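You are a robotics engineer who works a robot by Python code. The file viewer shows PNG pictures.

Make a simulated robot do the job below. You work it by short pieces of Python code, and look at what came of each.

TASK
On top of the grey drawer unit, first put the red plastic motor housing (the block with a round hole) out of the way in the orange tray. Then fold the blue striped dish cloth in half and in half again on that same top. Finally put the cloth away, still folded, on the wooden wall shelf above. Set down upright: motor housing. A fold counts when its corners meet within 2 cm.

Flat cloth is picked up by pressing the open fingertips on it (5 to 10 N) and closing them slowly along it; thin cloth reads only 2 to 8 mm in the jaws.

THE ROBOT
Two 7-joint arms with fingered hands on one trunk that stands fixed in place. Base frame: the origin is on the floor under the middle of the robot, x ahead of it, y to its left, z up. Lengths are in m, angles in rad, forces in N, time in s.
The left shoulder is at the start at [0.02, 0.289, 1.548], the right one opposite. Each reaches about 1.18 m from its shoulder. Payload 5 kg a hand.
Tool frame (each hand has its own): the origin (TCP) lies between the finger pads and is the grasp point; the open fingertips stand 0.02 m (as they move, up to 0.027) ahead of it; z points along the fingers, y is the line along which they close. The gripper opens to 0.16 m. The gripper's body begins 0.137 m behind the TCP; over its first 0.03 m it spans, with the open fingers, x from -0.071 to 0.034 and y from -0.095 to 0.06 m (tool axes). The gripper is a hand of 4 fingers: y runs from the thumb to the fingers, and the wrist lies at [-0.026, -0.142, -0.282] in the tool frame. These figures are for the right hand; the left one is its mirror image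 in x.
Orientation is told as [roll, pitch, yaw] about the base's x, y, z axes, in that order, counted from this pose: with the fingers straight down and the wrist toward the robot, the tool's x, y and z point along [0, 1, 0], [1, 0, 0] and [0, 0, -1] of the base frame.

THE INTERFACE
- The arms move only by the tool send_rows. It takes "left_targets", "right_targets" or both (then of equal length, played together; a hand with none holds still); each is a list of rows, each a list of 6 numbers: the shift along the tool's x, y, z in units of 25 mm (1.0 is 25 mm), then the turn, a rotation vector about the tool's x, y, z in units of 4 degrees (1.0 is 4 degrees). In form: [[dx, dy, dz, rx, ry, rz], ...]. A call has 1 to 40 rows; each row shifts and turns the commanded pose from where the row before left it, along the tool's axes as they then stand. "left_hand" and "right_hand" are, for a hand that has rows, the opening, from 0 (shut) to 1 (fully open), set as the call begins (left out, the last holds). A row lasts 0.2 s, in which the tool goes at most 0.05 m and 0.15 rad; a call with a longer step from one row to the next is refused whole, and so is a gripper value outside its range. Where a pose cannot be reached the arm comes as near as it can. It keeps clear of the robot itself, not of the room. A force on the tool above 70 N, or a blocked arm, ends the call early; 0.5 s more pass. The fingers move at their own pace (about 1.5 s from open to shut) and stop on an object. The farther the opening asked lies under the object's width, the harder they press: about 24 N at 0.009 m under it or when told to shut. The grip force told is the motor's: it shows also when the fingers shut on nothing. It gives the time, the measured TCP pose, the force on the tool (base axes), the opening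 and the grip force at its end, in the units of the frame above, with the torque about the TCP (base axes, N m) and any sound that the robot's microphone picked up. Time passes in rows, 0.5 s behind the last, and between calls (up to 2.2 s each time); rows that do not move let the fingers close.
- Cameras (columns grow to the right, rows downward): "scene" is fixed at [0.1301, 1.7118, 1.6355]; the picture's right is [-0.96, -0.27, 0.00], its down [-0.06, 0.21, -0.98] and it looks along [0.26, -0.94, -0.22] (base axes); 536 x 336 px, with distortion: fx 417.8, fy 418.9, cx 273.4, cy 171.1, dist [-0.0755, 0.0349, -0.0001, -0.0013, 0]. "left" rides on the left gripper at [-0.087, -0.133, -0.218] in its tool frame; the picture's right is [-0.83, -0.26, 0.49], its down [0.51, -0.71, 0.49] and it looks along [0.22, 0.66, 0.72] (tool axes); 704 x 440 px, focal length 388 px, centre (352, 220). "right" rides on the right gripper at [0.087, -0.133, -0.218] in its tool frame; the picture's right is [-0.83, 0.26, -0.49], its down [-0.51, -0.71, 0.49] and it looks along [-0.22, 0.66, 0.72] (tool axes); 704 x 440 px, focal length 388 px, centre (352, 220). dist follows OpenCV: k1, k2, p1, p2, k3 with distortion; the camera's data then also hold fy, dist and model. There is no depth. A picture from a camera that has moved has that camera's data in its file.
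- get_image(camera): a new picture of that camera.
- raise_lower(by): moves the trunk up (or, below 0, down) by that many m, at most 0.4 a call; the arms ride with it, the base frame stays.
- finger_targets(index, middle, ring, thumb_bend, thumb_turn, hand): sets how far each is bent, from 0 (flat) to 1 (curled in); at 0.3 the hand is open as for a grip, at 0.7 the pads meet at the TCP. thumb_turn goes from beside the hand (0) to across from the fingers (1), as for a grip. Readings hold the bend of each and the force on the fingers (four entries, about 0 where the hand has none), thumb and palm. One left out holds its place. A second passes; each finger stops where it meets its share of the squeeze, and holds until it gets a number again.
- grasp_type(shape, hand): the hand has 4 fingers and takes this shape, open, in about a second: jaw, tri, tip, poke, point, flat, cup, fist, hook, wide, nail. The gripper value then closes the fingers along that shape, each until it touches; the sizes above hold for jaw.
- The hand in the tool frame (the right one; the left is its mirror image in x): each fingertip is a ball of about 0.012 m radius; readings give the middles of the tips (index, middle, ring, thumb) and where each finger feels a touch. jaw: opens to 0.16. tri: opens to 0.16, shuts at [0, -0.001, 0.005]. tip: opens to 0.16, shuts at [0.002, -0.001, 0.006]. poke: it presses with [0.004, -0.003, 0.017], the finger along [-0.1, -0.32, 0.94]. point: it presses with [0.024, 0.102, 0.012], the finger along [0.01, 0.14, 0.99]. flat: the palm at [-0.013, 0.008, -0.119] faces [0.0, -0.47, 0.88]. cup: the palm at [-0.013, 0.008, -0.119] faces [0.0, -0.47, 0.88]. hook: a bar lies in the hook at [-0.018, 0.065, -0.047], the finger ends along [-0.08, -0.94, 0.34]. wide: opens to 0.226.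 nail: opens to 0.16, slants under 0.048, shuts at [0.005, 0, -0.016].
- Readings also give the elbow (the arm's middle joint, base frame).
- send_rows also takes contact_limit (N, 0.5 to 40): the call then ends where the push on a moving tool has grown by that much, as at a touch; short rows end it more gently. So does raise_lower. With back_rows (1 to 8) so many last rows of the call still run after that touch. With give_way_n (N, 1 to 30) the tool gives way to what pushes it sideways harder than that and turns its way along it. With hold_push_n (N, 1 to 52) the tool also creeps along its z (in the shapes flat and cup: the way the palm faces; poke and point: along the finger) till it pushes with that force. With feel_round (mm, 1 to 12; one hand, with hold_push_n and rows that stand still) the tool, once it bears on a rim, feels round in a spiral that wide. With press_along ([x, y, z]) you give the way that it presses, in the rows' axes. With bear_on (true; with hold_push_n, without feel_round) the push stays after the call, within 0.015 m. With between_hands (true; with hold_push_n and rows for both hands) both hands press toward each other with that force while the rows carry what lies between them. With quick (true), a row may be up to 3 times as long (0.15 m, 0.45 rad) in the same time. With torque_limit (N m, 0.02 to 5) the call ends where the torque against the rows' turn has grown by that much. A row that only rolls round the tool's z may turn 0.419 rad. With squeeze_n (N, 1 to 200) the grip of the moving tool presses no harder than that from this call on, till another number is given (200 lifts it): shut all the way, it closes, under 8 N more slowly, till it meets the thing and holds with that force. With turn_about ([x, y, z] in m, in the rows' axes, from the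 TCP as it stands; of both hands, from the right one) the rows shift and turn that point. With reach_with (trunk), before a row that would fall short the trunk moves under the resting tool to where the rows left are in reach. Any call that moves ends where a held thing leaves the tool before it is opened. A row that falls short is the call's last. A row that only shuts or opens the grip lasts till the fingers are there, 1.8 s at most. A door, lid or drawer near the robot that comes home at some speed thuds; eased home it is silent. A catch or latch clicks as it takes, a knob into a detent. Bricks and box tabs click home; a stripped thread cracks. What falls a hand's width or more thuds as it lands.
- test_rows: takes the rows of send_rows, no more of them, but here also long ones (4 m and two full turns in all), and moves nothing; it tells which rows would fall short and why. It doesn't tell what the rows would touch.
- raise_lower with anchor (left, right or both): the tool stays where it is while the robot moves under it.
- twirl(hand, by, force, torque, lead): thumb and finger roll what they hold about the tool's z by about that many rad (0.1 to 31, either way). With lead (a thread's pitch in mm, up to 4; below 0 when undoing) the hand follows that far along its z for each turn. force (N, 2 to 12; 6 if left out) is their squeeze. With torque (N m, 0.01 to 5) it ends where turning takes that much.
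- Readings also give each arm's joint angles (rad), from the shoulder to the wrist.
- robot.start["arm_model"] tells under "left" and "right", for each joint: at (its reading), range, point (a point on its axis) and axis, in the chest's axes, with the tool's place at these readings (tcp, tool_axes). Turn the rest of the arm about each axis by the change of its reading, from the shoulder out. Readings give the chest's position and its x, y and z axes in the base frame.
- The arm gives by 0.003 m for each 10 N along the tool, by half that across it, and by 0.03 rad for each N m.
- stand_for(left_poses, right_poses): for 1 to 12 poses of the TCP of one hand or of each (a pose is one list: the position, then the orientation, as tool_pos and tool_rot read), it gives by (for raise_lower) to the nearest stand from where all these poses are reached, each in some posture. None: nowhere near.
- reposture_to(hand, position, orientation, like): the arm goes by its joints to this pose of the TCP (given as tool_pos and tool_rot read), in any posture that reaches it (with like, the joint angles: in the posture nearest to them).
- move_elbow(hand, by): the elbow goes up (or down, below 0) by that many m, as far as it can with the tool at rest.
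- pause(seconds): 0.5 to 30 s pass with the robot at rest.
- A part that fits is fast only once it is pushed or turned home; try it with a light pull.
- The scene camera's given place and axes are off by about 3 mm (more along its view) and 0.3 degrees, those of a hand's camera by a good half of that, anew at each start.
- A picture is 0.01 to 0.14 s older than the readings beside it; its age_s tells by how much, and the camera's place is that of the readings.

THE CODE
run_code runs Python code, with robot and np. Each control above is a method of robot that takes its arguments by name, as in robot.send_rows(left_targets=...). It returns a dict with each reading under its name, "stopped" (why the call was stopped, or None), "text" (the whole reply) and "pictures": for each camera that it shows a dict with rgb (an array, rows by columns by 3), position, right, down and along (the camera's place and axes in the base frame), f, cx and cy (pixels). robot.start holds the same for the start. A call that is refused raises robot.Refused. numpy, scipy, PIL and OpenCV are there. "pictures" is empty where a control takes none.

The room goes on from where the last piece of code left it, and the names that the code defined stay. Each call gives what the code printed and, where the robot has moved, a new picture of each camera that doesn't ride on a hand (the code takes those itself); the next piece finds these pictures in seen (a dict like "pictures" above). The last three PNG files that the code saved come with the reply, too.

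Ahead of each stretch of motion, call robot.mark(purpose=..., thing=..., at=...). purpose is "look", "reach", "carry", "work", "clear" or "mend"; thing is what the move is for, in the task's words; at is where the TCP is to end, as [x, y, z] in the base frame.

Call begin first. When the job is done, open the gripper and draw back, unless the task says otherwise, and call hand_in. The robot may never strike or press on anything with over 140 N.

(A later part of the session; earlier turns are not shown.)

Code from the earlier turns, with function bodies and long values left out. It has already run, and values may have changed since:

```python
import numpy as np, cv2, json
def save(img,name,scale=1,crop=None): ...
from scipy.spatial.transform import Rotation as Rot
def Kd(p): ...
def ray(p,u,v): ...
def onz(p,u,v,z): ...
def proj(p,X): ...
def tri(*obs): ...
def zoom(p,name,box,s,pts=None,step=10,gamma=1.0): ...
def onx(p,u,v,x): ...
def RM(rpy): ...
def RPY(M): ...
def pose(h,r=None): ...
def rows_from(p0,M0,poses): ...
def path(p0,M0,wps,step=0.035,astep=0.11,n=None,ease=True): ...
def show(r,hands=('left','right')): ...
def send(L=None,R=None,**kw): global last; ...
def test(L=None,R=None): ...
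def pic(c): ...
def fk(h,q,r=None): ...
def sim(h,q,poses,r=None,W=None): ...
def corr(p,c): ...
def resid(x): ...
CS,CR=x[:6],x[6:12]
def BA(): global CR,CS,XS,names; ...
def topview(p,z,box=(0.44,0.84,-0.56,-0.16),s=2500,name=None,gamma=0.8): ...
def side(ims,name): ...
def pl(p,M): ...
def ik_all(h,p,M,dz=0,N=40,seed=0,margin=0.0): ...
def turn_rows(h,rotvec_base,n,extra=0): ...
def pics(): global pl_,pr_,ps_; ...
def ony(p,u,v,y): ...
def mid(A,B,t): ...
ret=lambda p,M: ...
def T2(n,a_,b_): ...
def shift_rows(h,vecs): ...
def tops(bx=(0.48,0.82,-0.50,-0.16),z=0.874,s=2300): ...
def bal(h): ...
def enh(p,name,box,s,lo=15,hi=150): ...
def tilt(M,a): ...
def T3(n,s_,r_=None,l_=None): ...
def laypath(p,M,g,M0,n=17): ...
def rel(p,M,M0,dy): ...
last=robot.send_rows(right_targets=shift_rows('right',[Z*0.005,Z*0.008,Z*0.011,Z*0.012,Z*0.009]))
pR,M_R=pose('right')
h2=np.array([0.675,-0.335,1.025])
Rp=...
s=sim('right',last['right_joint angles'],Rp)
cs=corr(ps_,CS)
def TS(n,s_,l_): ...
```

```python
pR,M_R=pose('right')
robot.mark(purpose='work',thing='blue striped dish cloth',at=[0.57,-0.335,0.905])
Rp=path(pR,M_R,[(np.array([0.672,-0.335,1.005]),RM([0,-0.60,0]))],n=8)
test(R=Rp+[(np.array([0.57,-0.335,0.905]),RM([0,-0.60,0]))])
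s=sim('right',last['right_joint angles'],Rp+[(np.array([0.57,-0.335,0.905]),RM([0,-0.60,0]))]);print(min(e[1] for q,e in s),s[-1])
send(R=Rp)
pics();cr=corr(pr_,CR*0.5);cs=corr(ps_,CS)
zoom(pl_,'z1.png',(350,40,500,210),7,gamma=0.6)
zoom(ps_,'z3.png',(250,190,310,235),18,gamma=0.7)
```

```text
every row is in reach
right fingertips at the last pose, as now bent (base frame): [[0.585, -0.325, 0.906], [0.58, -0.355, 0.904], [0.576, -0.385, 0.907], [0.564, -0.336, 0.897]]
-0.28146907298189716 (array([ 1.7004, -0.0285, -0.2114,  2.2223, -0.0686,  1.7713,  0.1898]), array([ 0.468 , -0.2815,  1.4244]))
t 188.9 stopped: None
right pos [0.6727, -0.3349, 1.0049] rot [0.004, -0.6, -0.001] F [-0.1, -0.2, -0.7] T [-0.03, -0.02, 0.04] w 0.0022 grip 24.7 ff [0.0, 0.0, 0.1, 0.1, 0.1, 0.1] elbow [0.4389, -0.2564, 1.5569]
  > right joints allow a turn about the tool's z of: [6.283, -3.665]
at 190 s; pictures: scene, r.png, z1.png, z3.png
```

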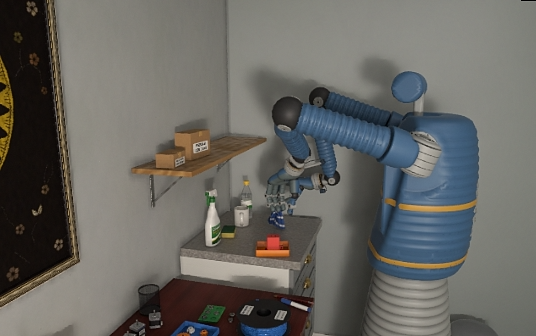

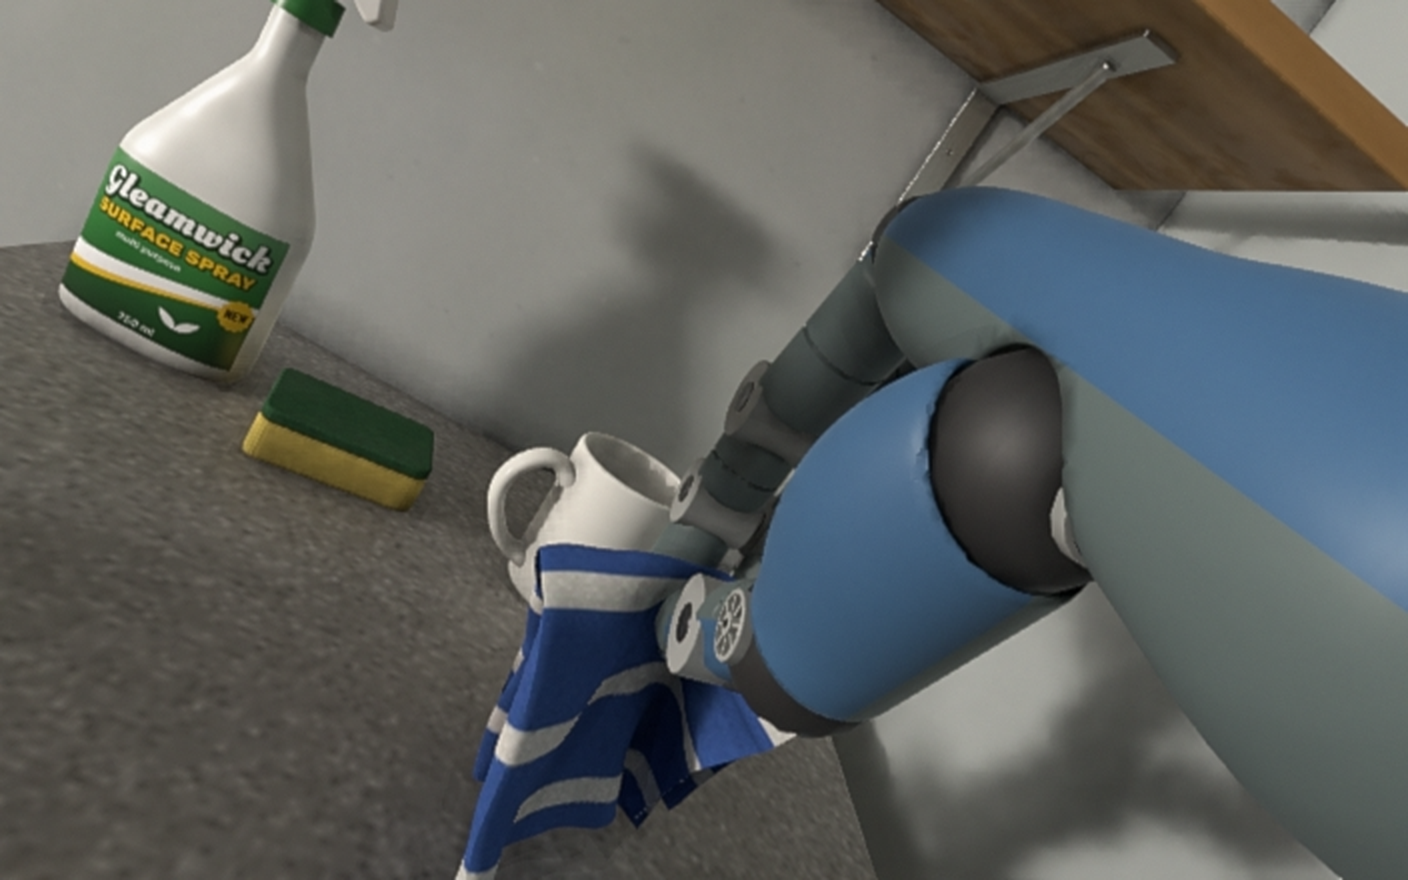

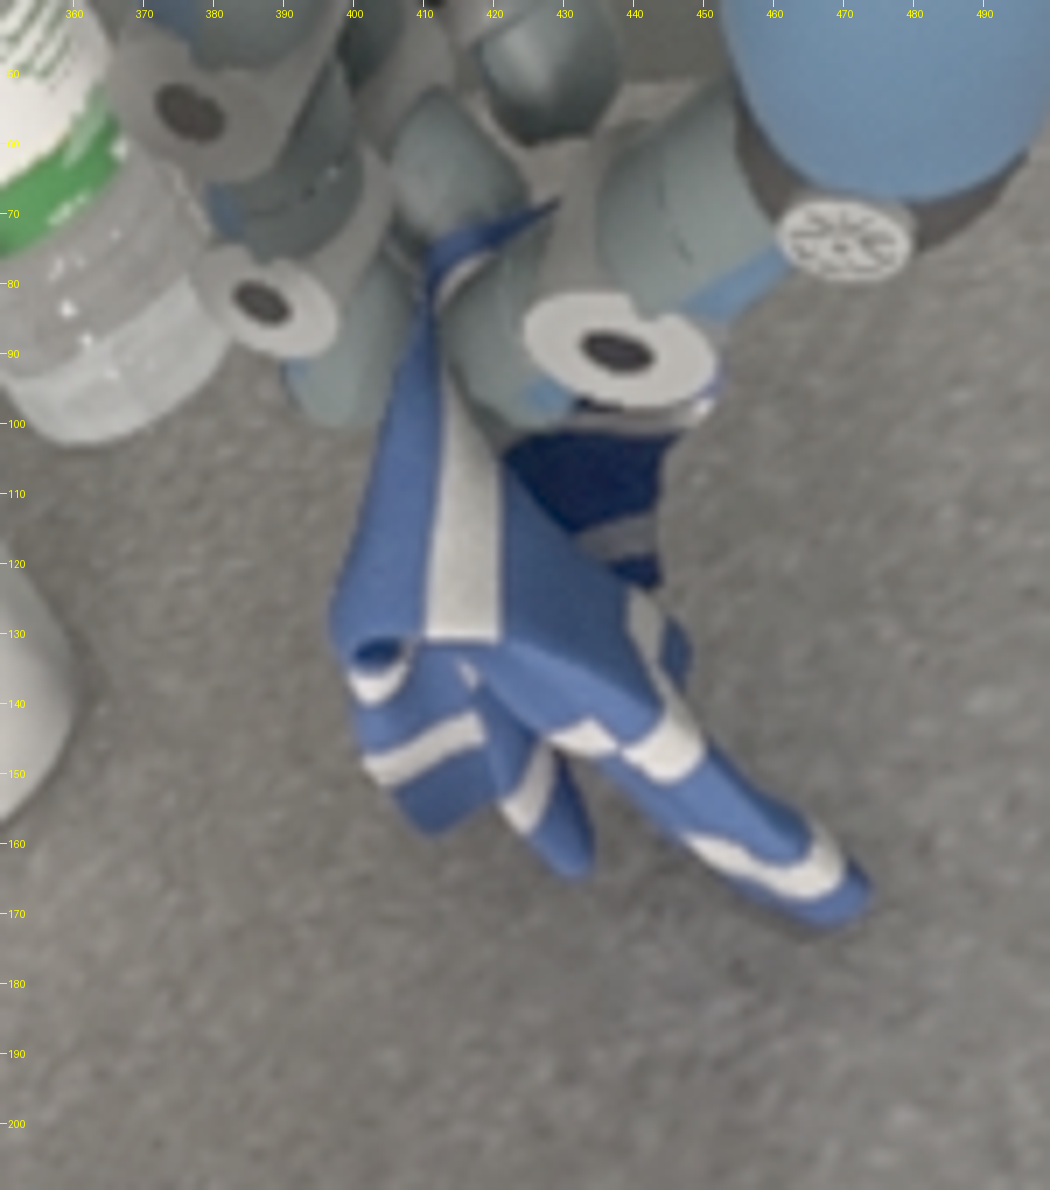

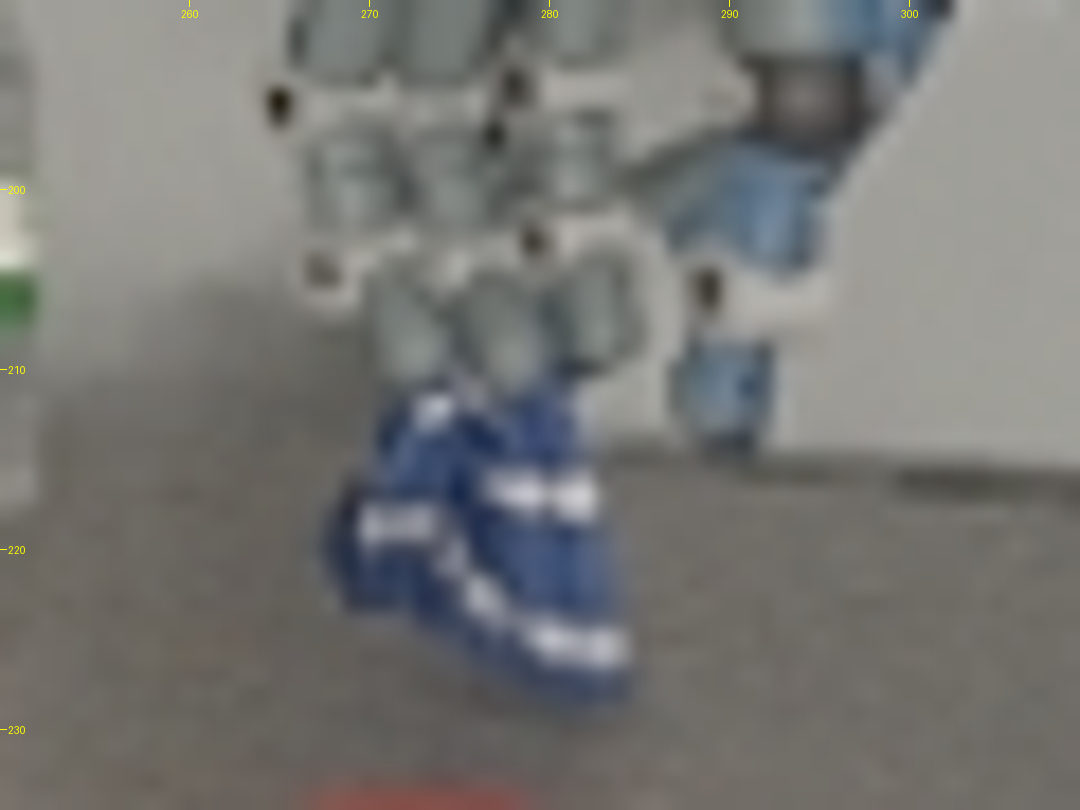

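```python
zoom(pr_,'z2.png',(200,250,420,440),6,gamma=0.6)
TS('near fold corner',(282,228.5),(469,171));TS('near s5',(283,225.5),(464,166));TS('near s4',(281.5,217),(445,147))
TS('far a s1',(276.5,223),(424,157));TS('far b s1',(270,219),(403,150));TS('far b',(270.5,223.5),(410,158));TS('valley s1',(273.5,218.5),(418,143))
T2('spine left end',(270,274),(399,131));T2('near s3',(272,294),(415,131));T2('near s4',(250,375),(445,149));T2('far a',(238,389),(432,165));T2('far a s1',(246,361),(424,157))
T2('free',(319,413),(443,123));T2('pleat',(303,411),(447,135))
```

```text
near fold corner [ 0.6389 -0.3116  0.8737] [0.0026, 0.0026]
near s5 [ 0.6339 -0.3043  0.8947] [0.0002, 0.0002]
near s4 [ 0.6397 -0.2954  0.9433] [0.0007, 0.0007]
far a s1 [ 0.6726 -0.2951  0.9126] [0.007, 0.007]
far b s1 [ 0.7026 -0.293   0.9287] [0.0012, 0.0012]
far b [ 0.7029 -0.2974  0.904 ] [0.0034, 0.0034]
valley s1 [ 0.6872 -0.3067  0.9282] [0.0009, 0.0009]
spine left end [ 0.6698 -0.2762  0.9933] [0.0015, 0.0015]
near s3 [ 0.6533 -0.2815  0.9897] [0.0021, 0.0021]
near s4 [ 0.6408 -0.2959  0.9407] [0.0016, 0.0016]
far a [ 0.6818 -0.3035  0.8905] [0.0022, 0.0022]
far a s1 [ 0.6791 -0.2963  0.9181] [0.0021, 0.0021]
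free [ 0.7018 -0.3782  0.8846] [0.002, 0.002]
pleat [ 0.6828 -0.3553  0.8933] [0.0051, 0.0051]
at 190 s; pictures: z2.png
```

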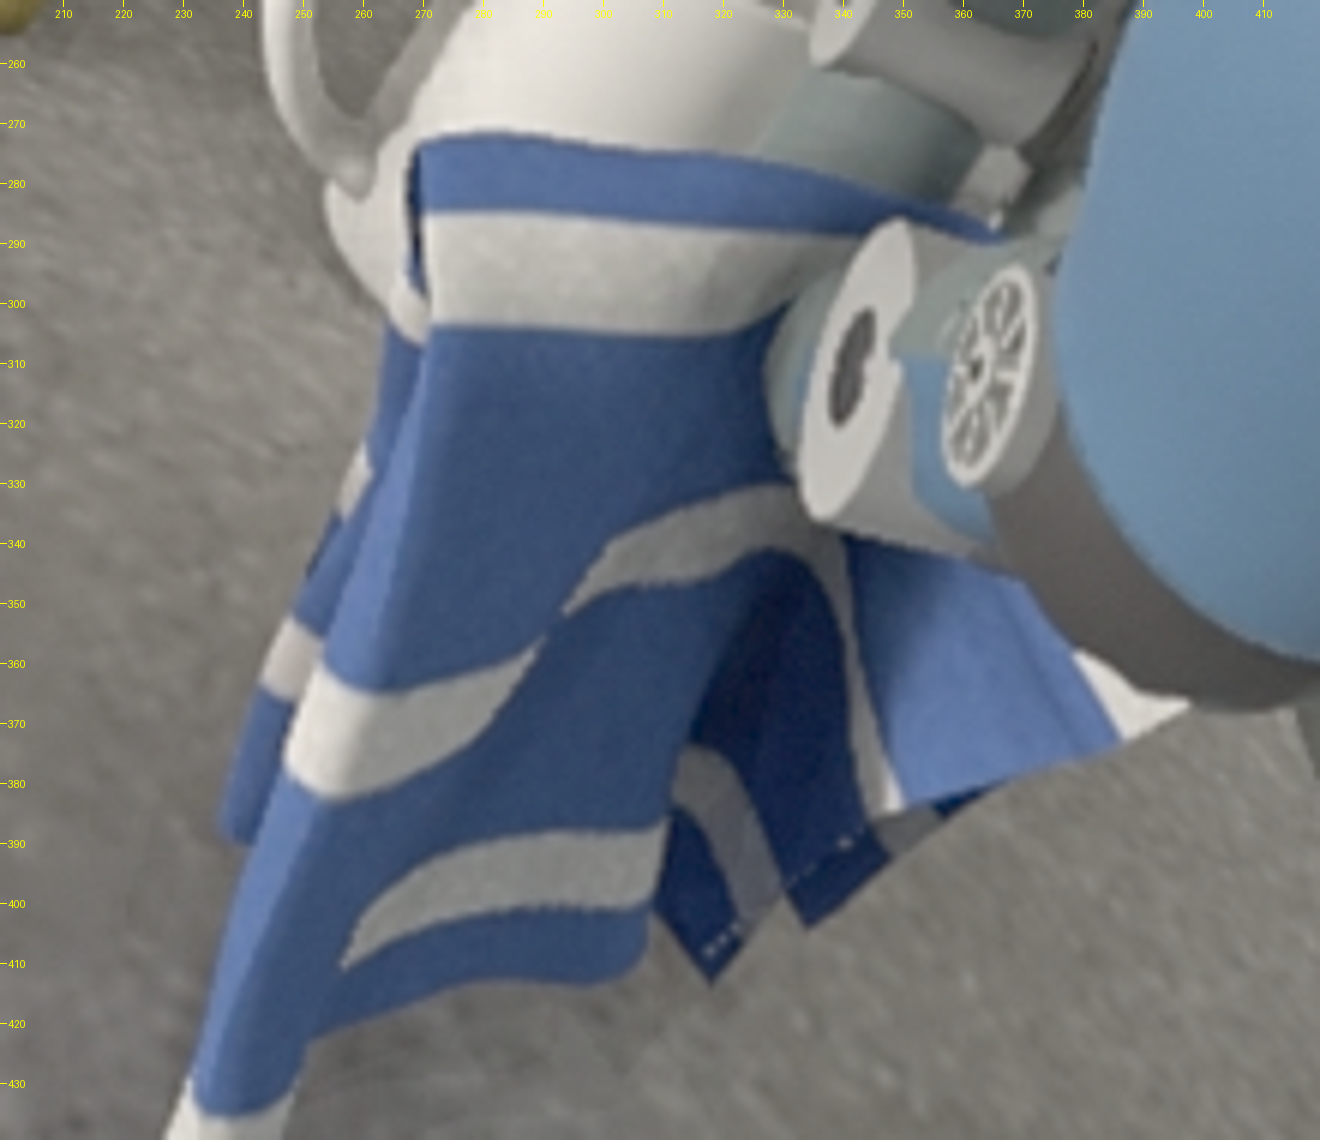

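```python
pR,M_R=pose('right');Mt=RM([0,-0.60,0])
Rp=path(pR,M_R,[(np.array([0.660,-0.365,1.001]),Mt),(np.array([0.632,-0.385,0.992]),Mt)],n=8)
send(R=Rp)
pics();cr=corr(pr_,CR*0.5);cs=corr(ps_,CS)
zoom(pl_,'z1.png',(400,30,550,200),7,gamma=0.6)
zoom(pr_,'z2.png',(190,250,420,440),6,gamma=0.6)
zoom(ps_,'z3.png',(250,190,310,235),18,gamma=0.7)
```

```text
t 191.5 stopped: None
right pos [0.631, -0.3842, 0.9911] rot [-0.004, -0.604, 0.004] F [-0.9, 1.1, -0.1] T [0.01, -0.04, 0.01] w 0.0022 grip 23.7 ff [0.0, 0.0, 0.0, 0.1, 0.0, 0.0] elbow [0.4496, -0.3015, 1.5341]
  > right joints allow a turn about the tool's z of: [6.283, -3.665]
at 193 s; pictures: scene, z1.png, z2.png, z3.png
```

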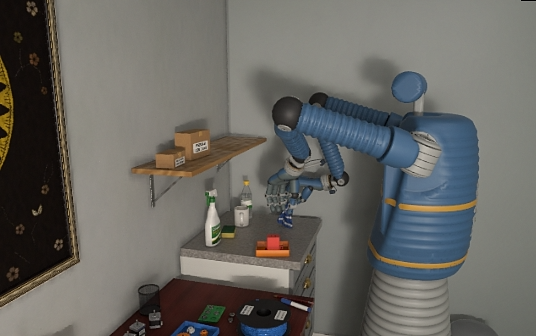

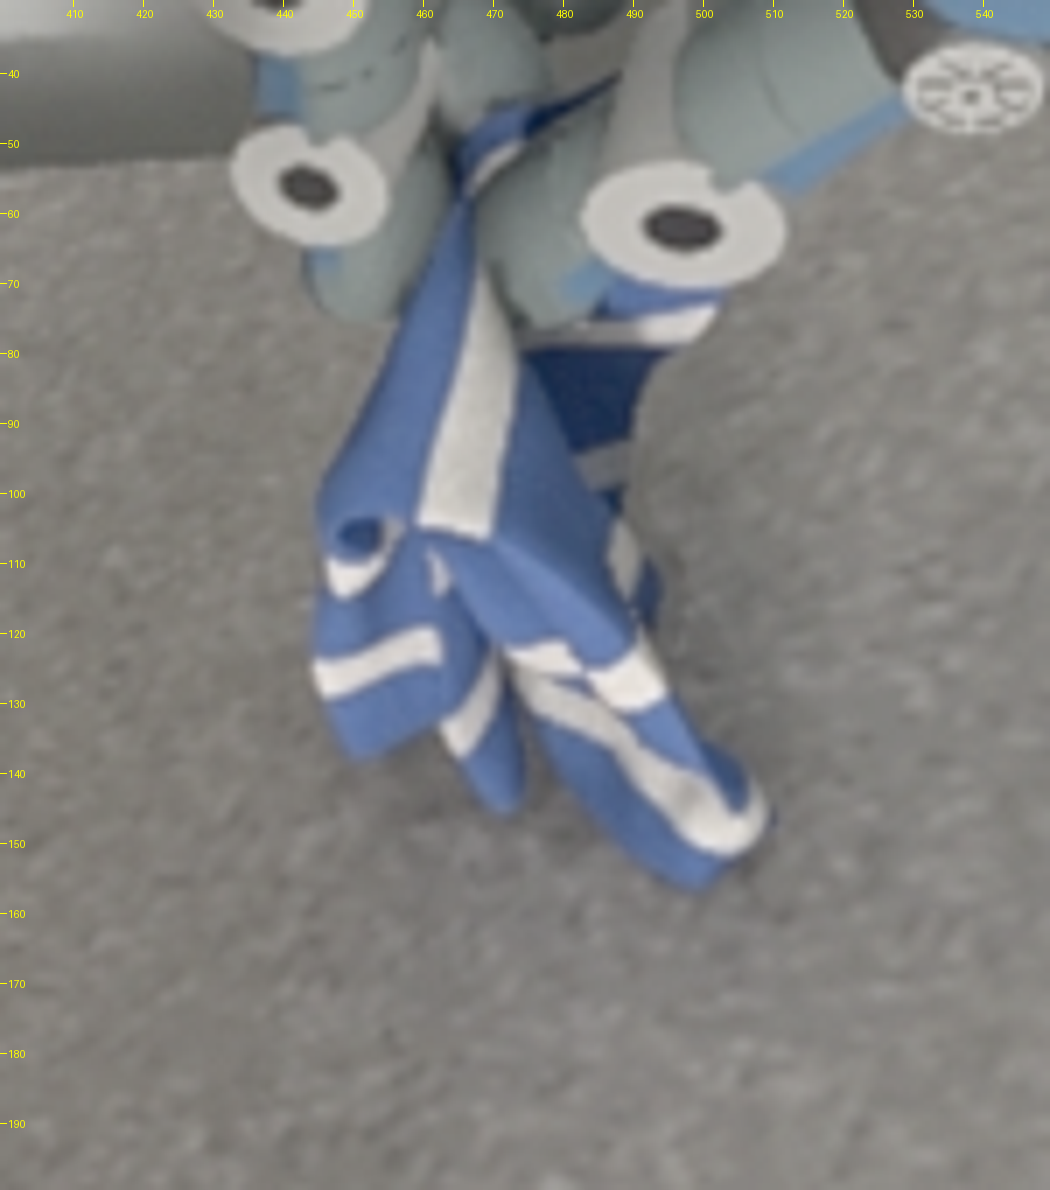

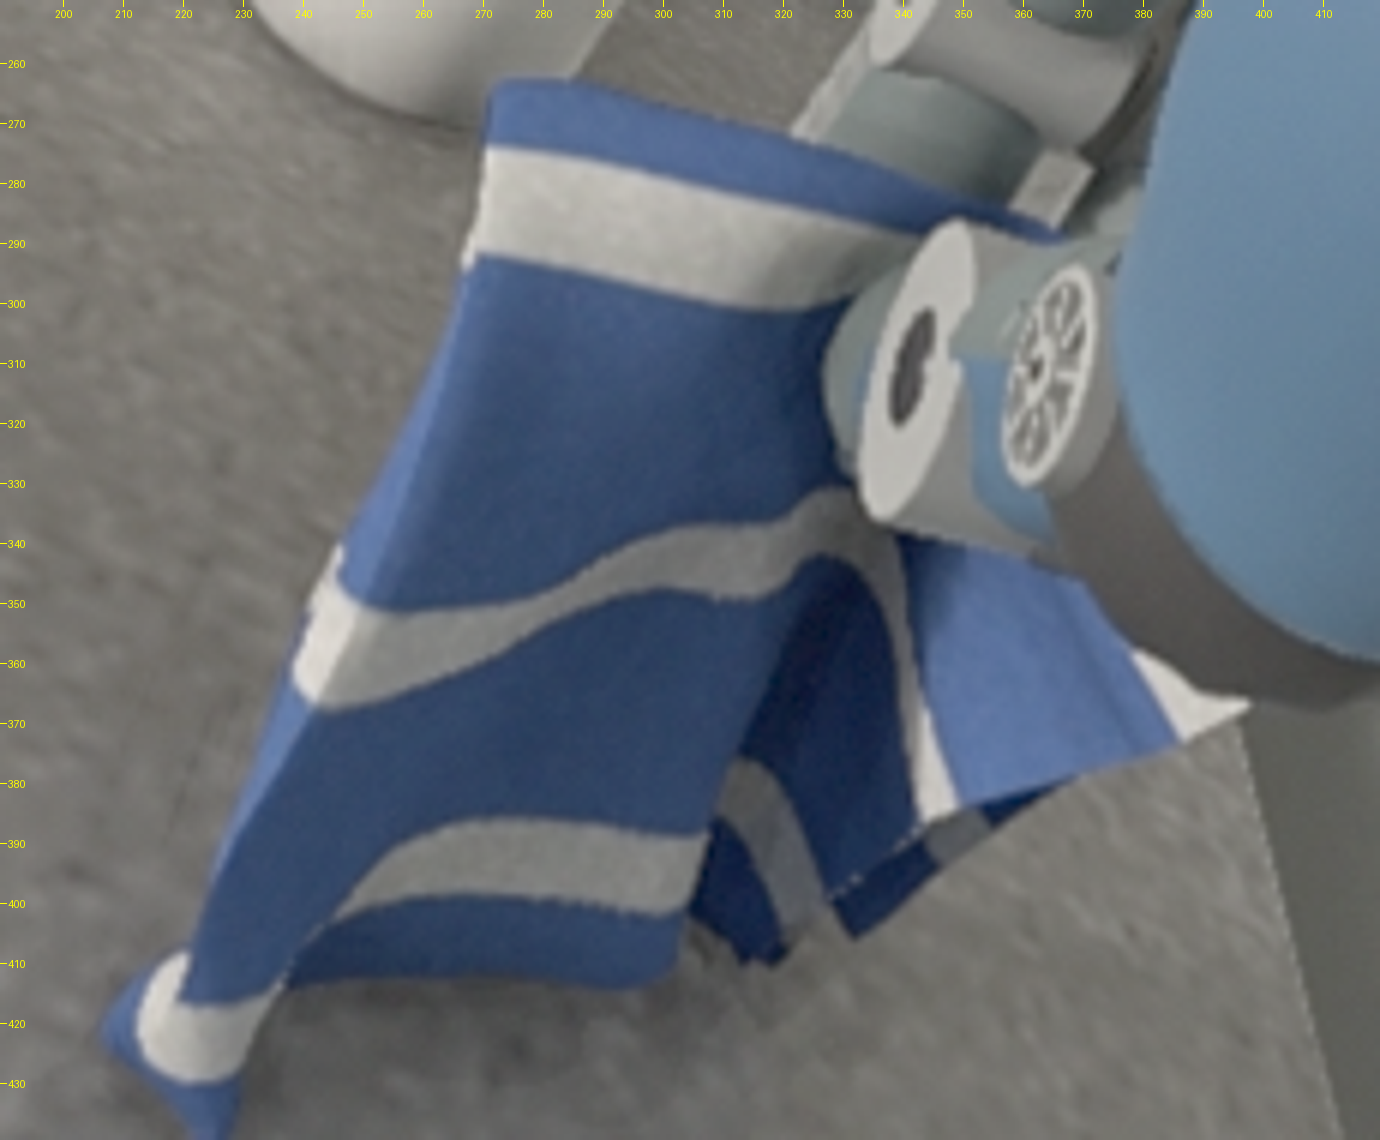

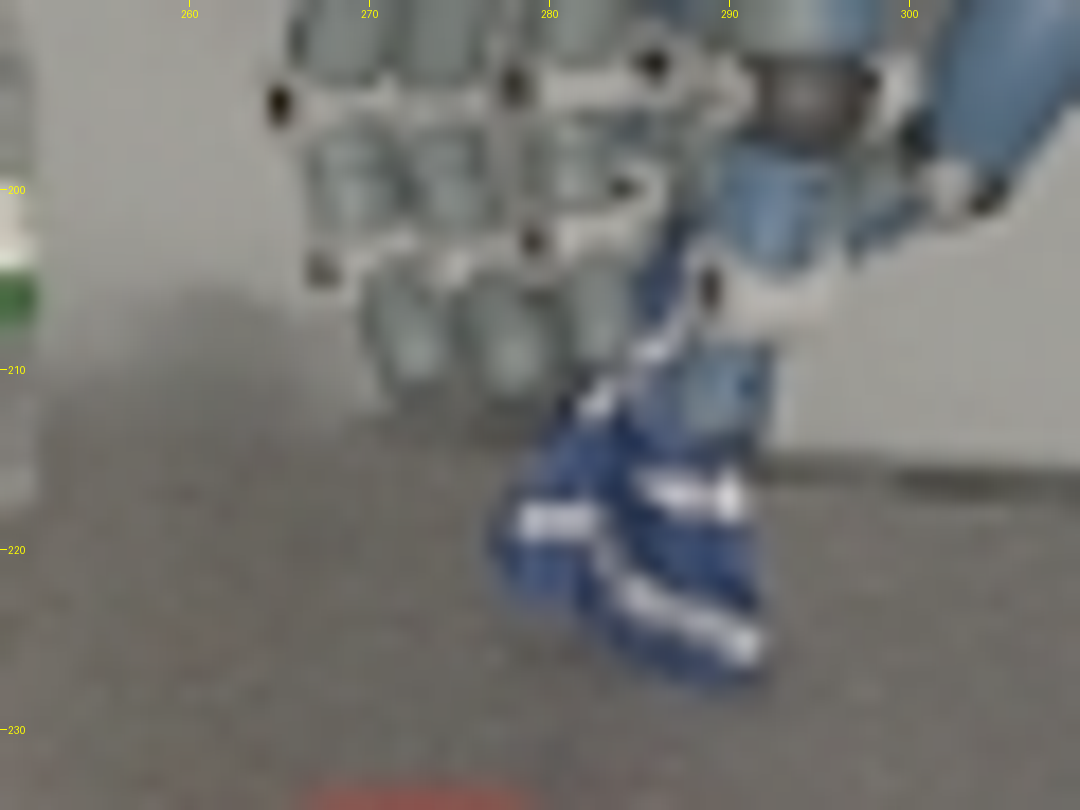

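```python
T2('fold corner a',(207,421),(499,156));T2('s5 fold',(218,422),(504,149));T2('s4 fold',(243,358),(489,127));T2('s3 fold',(270,283),(464,106));T2('pleat',(297,413),(493,114));T2('s5 at body',(300,394),(488,108))
TS('far a',(283,224.5),(472,145));TS('far b',(279,223),(450,138));TS('far b s1',(279,218.3),(446,127));TS('valley s1',(282,218.3),(461,122));TS('corner',(289,227.5),(499,156));TS('s5',(291,225.3),(505,149))
print(onz(pl_,499,156,0.873),onz(cr,207,421,0.873),onz(cr,224,439,0.873),onz(cr,297,413,0.874),onz(cr,315,410,0.874),onz(cr,331,406,0.874),onz(cr,237,413,0.874))
```

```text
fold corner a [ 0.6108 -0.3439  0.8691] [0.0016, 0.0016]
s5 fold [ 0.6045 -0.349   0.8783] [0.0018, 0.0018]
s4 fold [ 0.6077 -0.34    0.9293] [0.0009, 0.0009]
s3 fold [ 0.6205 -0.3295  0.9766] [0.0019, 0.0019]
pleat [ 0.6413 -0.4057  0.8773] [0.0029, 0.0029]
s5 at body [ 0.6407 -0.3985  0.8957] [0.0019, 0.0019]
far a [ 0.6431 -0.3432  0.8856] [0.0009, 0.0009]
far b [ 0.6684 -0.3435  0.8938] [0.0028, 0.0028]
far b s1 [ 0.6664 -0.3414  0.9198] [0.0008, 0.0008]
valley s1 [ 0.6524 -0.3536  0.9167] [0.0002, 0.0002]
corner [ 0.6089 -0.3398  0.8732] [0.0012, 0.0012]
s5 [ 0.5991 -0.3421  0.8859] [0.0008, 0.0008]
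[ 0.6076 -0.3397  0.873 ] [ 0.6089 -0.3441  0.873 ] [ 0.6012 -0.3588  0.873 ] [ 0.6484 -0.4101  0.874 ] [ 0.6601 -0.4266  0.874 ] [ 0.673  -0.4427  0.874 ] [ 0.6241 -0.3623  0.874 ]
at 193 s; pictures: none, as the robot has not moved
```

```python
pR,M_R=pose('right')
Rp=path(pR,M_R,[(np.array([0.603,-0.392,0.972]),Mt),(np.array([0.570,-0.395,0.945]),Mt),(np.array([0.543,-0.395,0.915]),Mt)],n=10)
s=sim('right',last['right_joint angles'],Rp);print(min(e[1] for q,e in s))
send(R=Rp)
pics();cr=corr(pr_,CR*0.5);cs=corr(ps_,CS)
zoom(pl_,'z1.png',(460,40,640,200),7,gamma=0.6)
zoom(pr_,'z2.png',(190,200,440,400),5,gamma=0.6)
tops(bx=(0.48,0.72,-0.50,-0.26),s=3000)
```

```text
-0.33473392616673303
t 195.4 stopped: None
right pos [0.5427, -0.3956, 0.9137] rot [0.005, -0.595, -0.002] F [0.2, 0.2, -0.7] T [0.02, 0.02, 0.01] w 0.0022 grip 23.9 ff [0.1, 0.0, 0.0, 0.0, 0.0, 0.0] elbow [0.4644, -0.3344, 1.4205]
  > right joints allow a turn about the tool's z of: [5.061, -6.109]
at 195 s; pictures: scene, z1.png, z2.png, t.png
```

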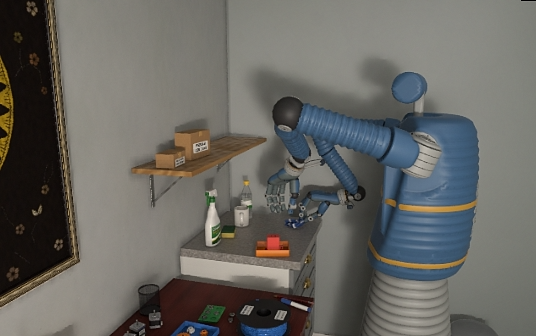

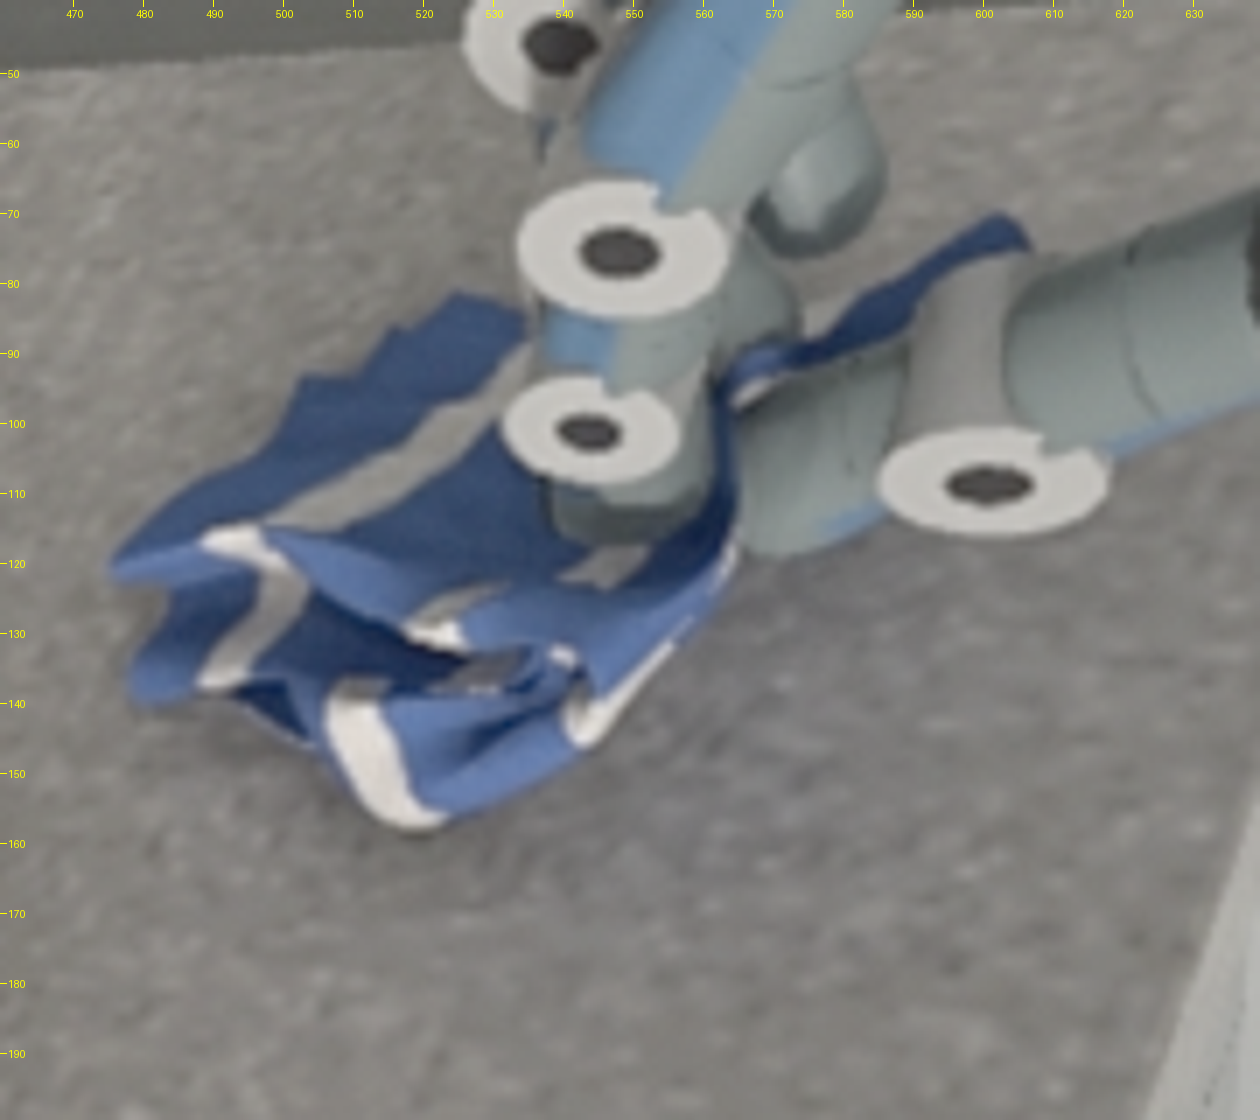

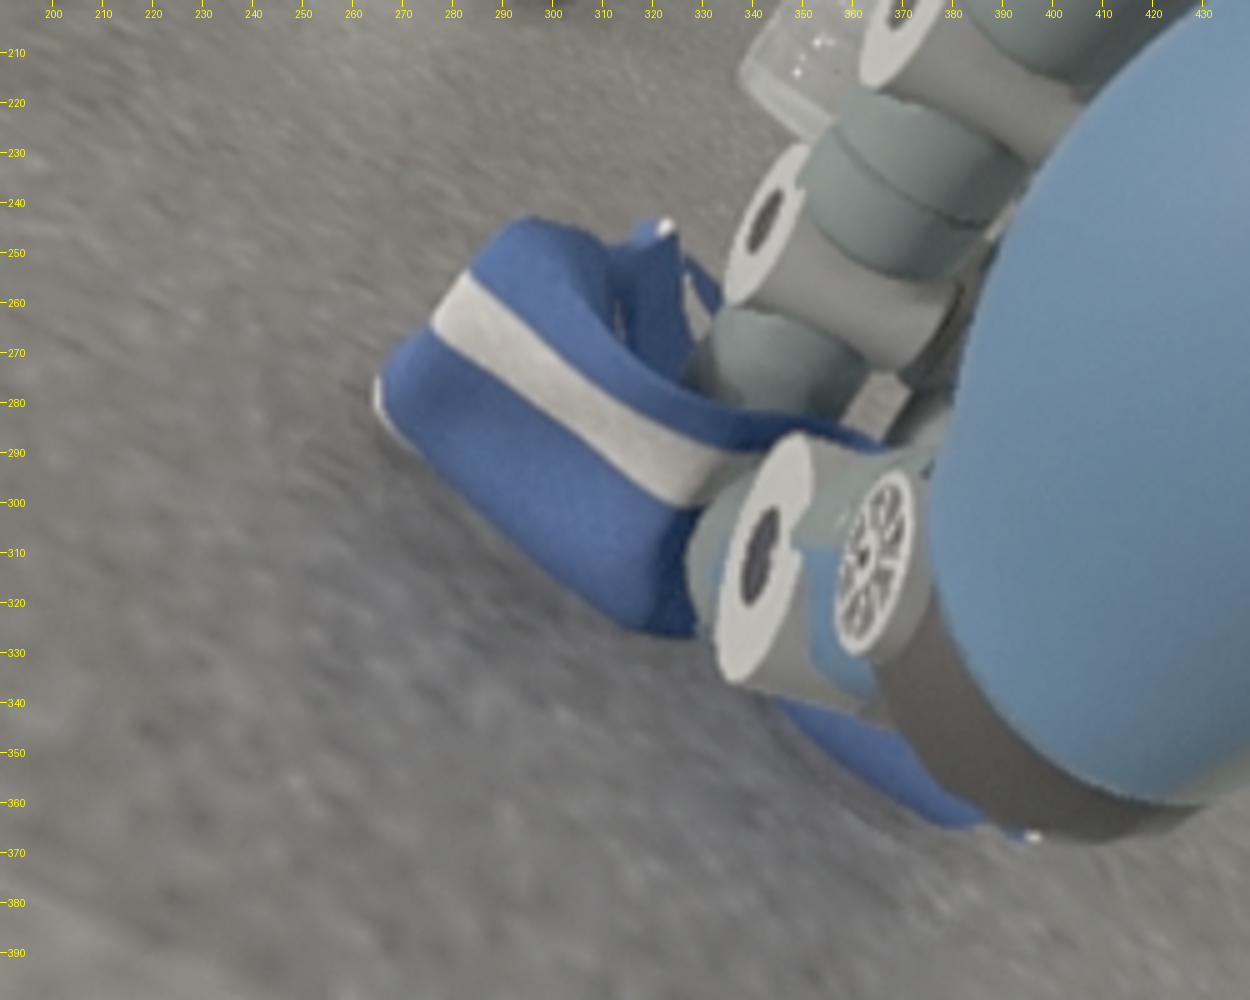

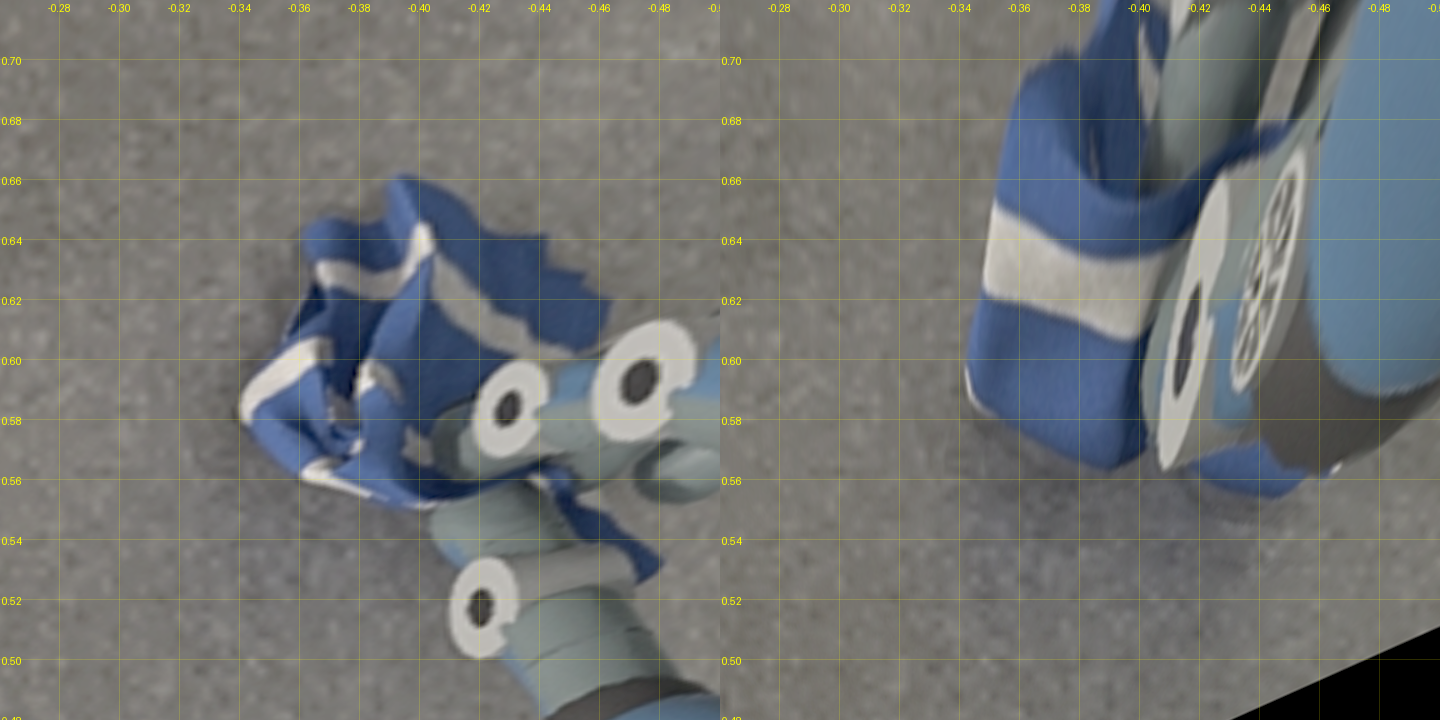

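```python
def avg(c,n=6):
    ps=[pic(c) for _ in range(n)];p=dict(ps[0]);p['rgb']=np.mean([q['rgb'].astype(float) for q in ps],0).astype(np.uint8);return p
pl_=avg('left');ps_=avg('scene');cs=corr(ps_,CS)
zoom(pl_,'z1.png',(465,65,585,170),11,gamma=0.5)
zoom(ps_,'z3.png',(275,200,325,238),22,gamma=0.6)
T2('b s1',(322,245),(494,116));T2('s3 fold',(279,260),(543,143));T2('s4 table',(265,280),(519,157));T2('spine top',(295,243),(545,131))
for X in ([0.63,-0.40,0.875],[0.64,-0.40,0.875],[0.63,-0.39,0.875],[0.63,-0.40,0.885]): print(proj(pl_,np.array(X)))
```

```text
b s1 [ 0.6171 -0.3706  0.9127] [0.0009, 0.0009]
s3 fold [ 0.5494 -0.3382  0.9119] [0.0013, 0.0013]
s4 table [ 0.5825 -0.3412  0.8766] [0.0016, 0.0016]
spine top [ 0.546  -0.3407  0.9293] [0.0012, 0.0012]
[[499.2828 116.8843]]
[[492.0433 116.5048]]
[[496.4375 122.7502]]
[[497.6776 111.7251]]
at 195 s; pictures: z1.png, z3.png
```

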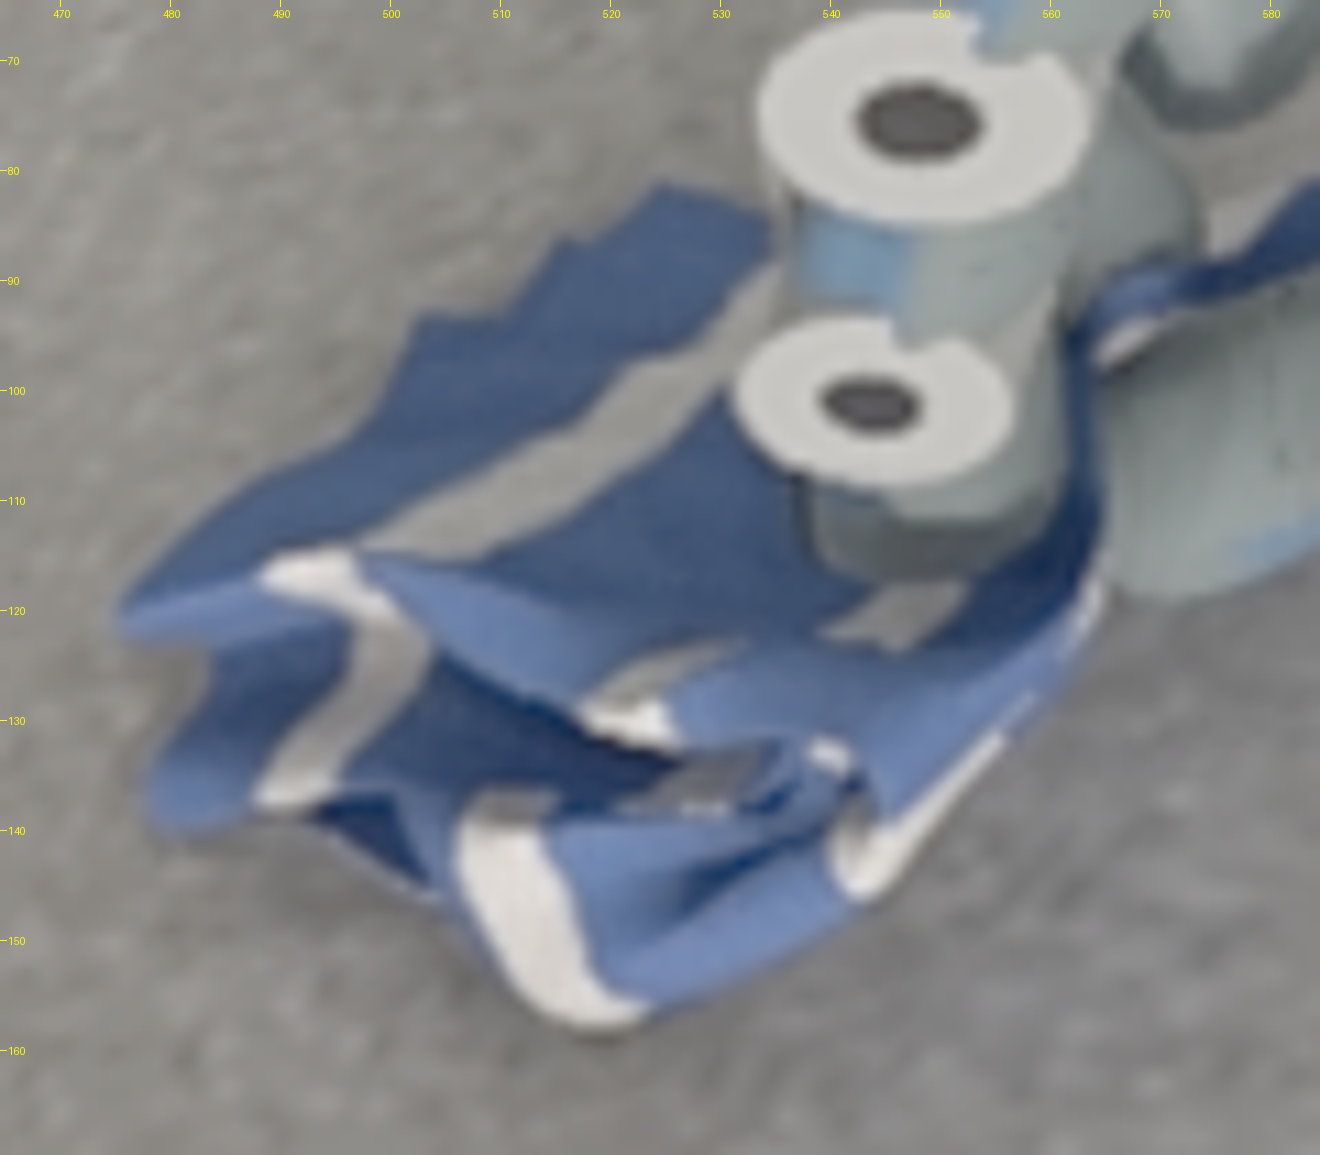

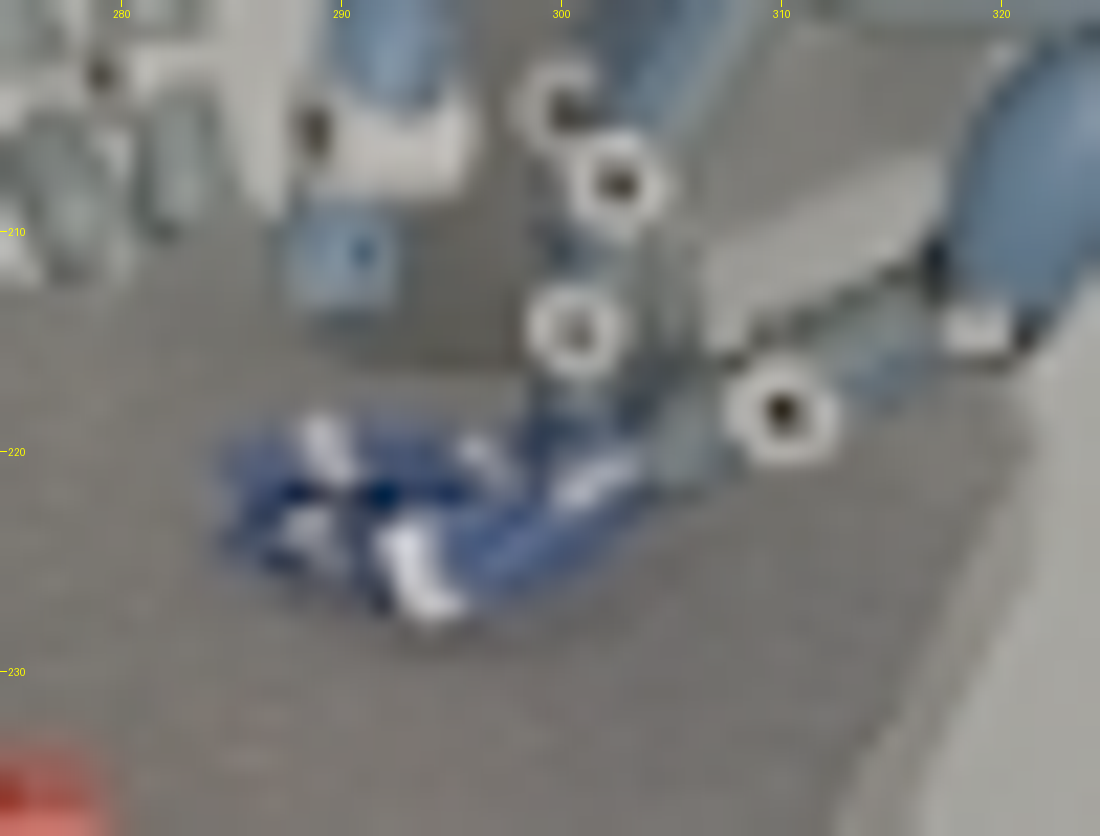

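```python
pR,M_R=pose('right')
robot.mark(purpose='mend',thing='blue striped dish cloth',at=[0.64,-0.35,0.895])
Rp=path(pR,M_R,[(np.array([0.570,-0.385,0.985]),RM([0,-0.35,0])),(np.array([0.605,-0.365,1.025]),RM([0,0.10,0]))],n=11)
test(R=Rp+[(np.array([0.68,-0.35,0.985]),RM([0,0.10,0]))])
s=sim('right',last['right_joint angles'],Rp);print(min(e[1] for q,e in s),s[-1])
send(R=Rp)
pics();cr=corr(pr_,CR*0.5);cs=corr(ps_,CS)
zoom(pl_,'z1.png',(420,10,580,190),6,gamma=0.6)
zoom(pr_,'z2.png',(190,230,420,440),5,gamma=0.6)
zoom(ps_,'z3.png',(265,190,325,235),18,gamma=0.7)
```

```text
every row is in reach
right fingertips at the last pose, as now bent (base frame): [[0.693, -0.34, 0.979], [0.688, -0.37, 0.981], [0.687, -0.4, 0.987], [0.671, -0.351, 0.986]]
-0.32776545588229783 (array([ 2.3767, -0.0129, -0.2662,  2.097 , -0.8102,  0.3637,  0.7191]), array([ 0.3526, -0.2905,  1.6969]))
t 198.1 stopped: None
right pos [0.6046, -0.3644, 1.0284] rot [-0.007, 0.101, -0.006] F [-0.6, -0.4, 0.5] T [0.0, -0.03, 0.02] w 0.0022 grip 23.7 ff [0.0, 0.1, 0.1, 0.0, 0.1, 0.0] elbow [0.3473, -0.2847, 1.7053]
  > right joints allow a turn about the tool's z of: [0.698, -0.349]
at 199 s; pictures: scene, z1.png, z2.png, z3.png
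```

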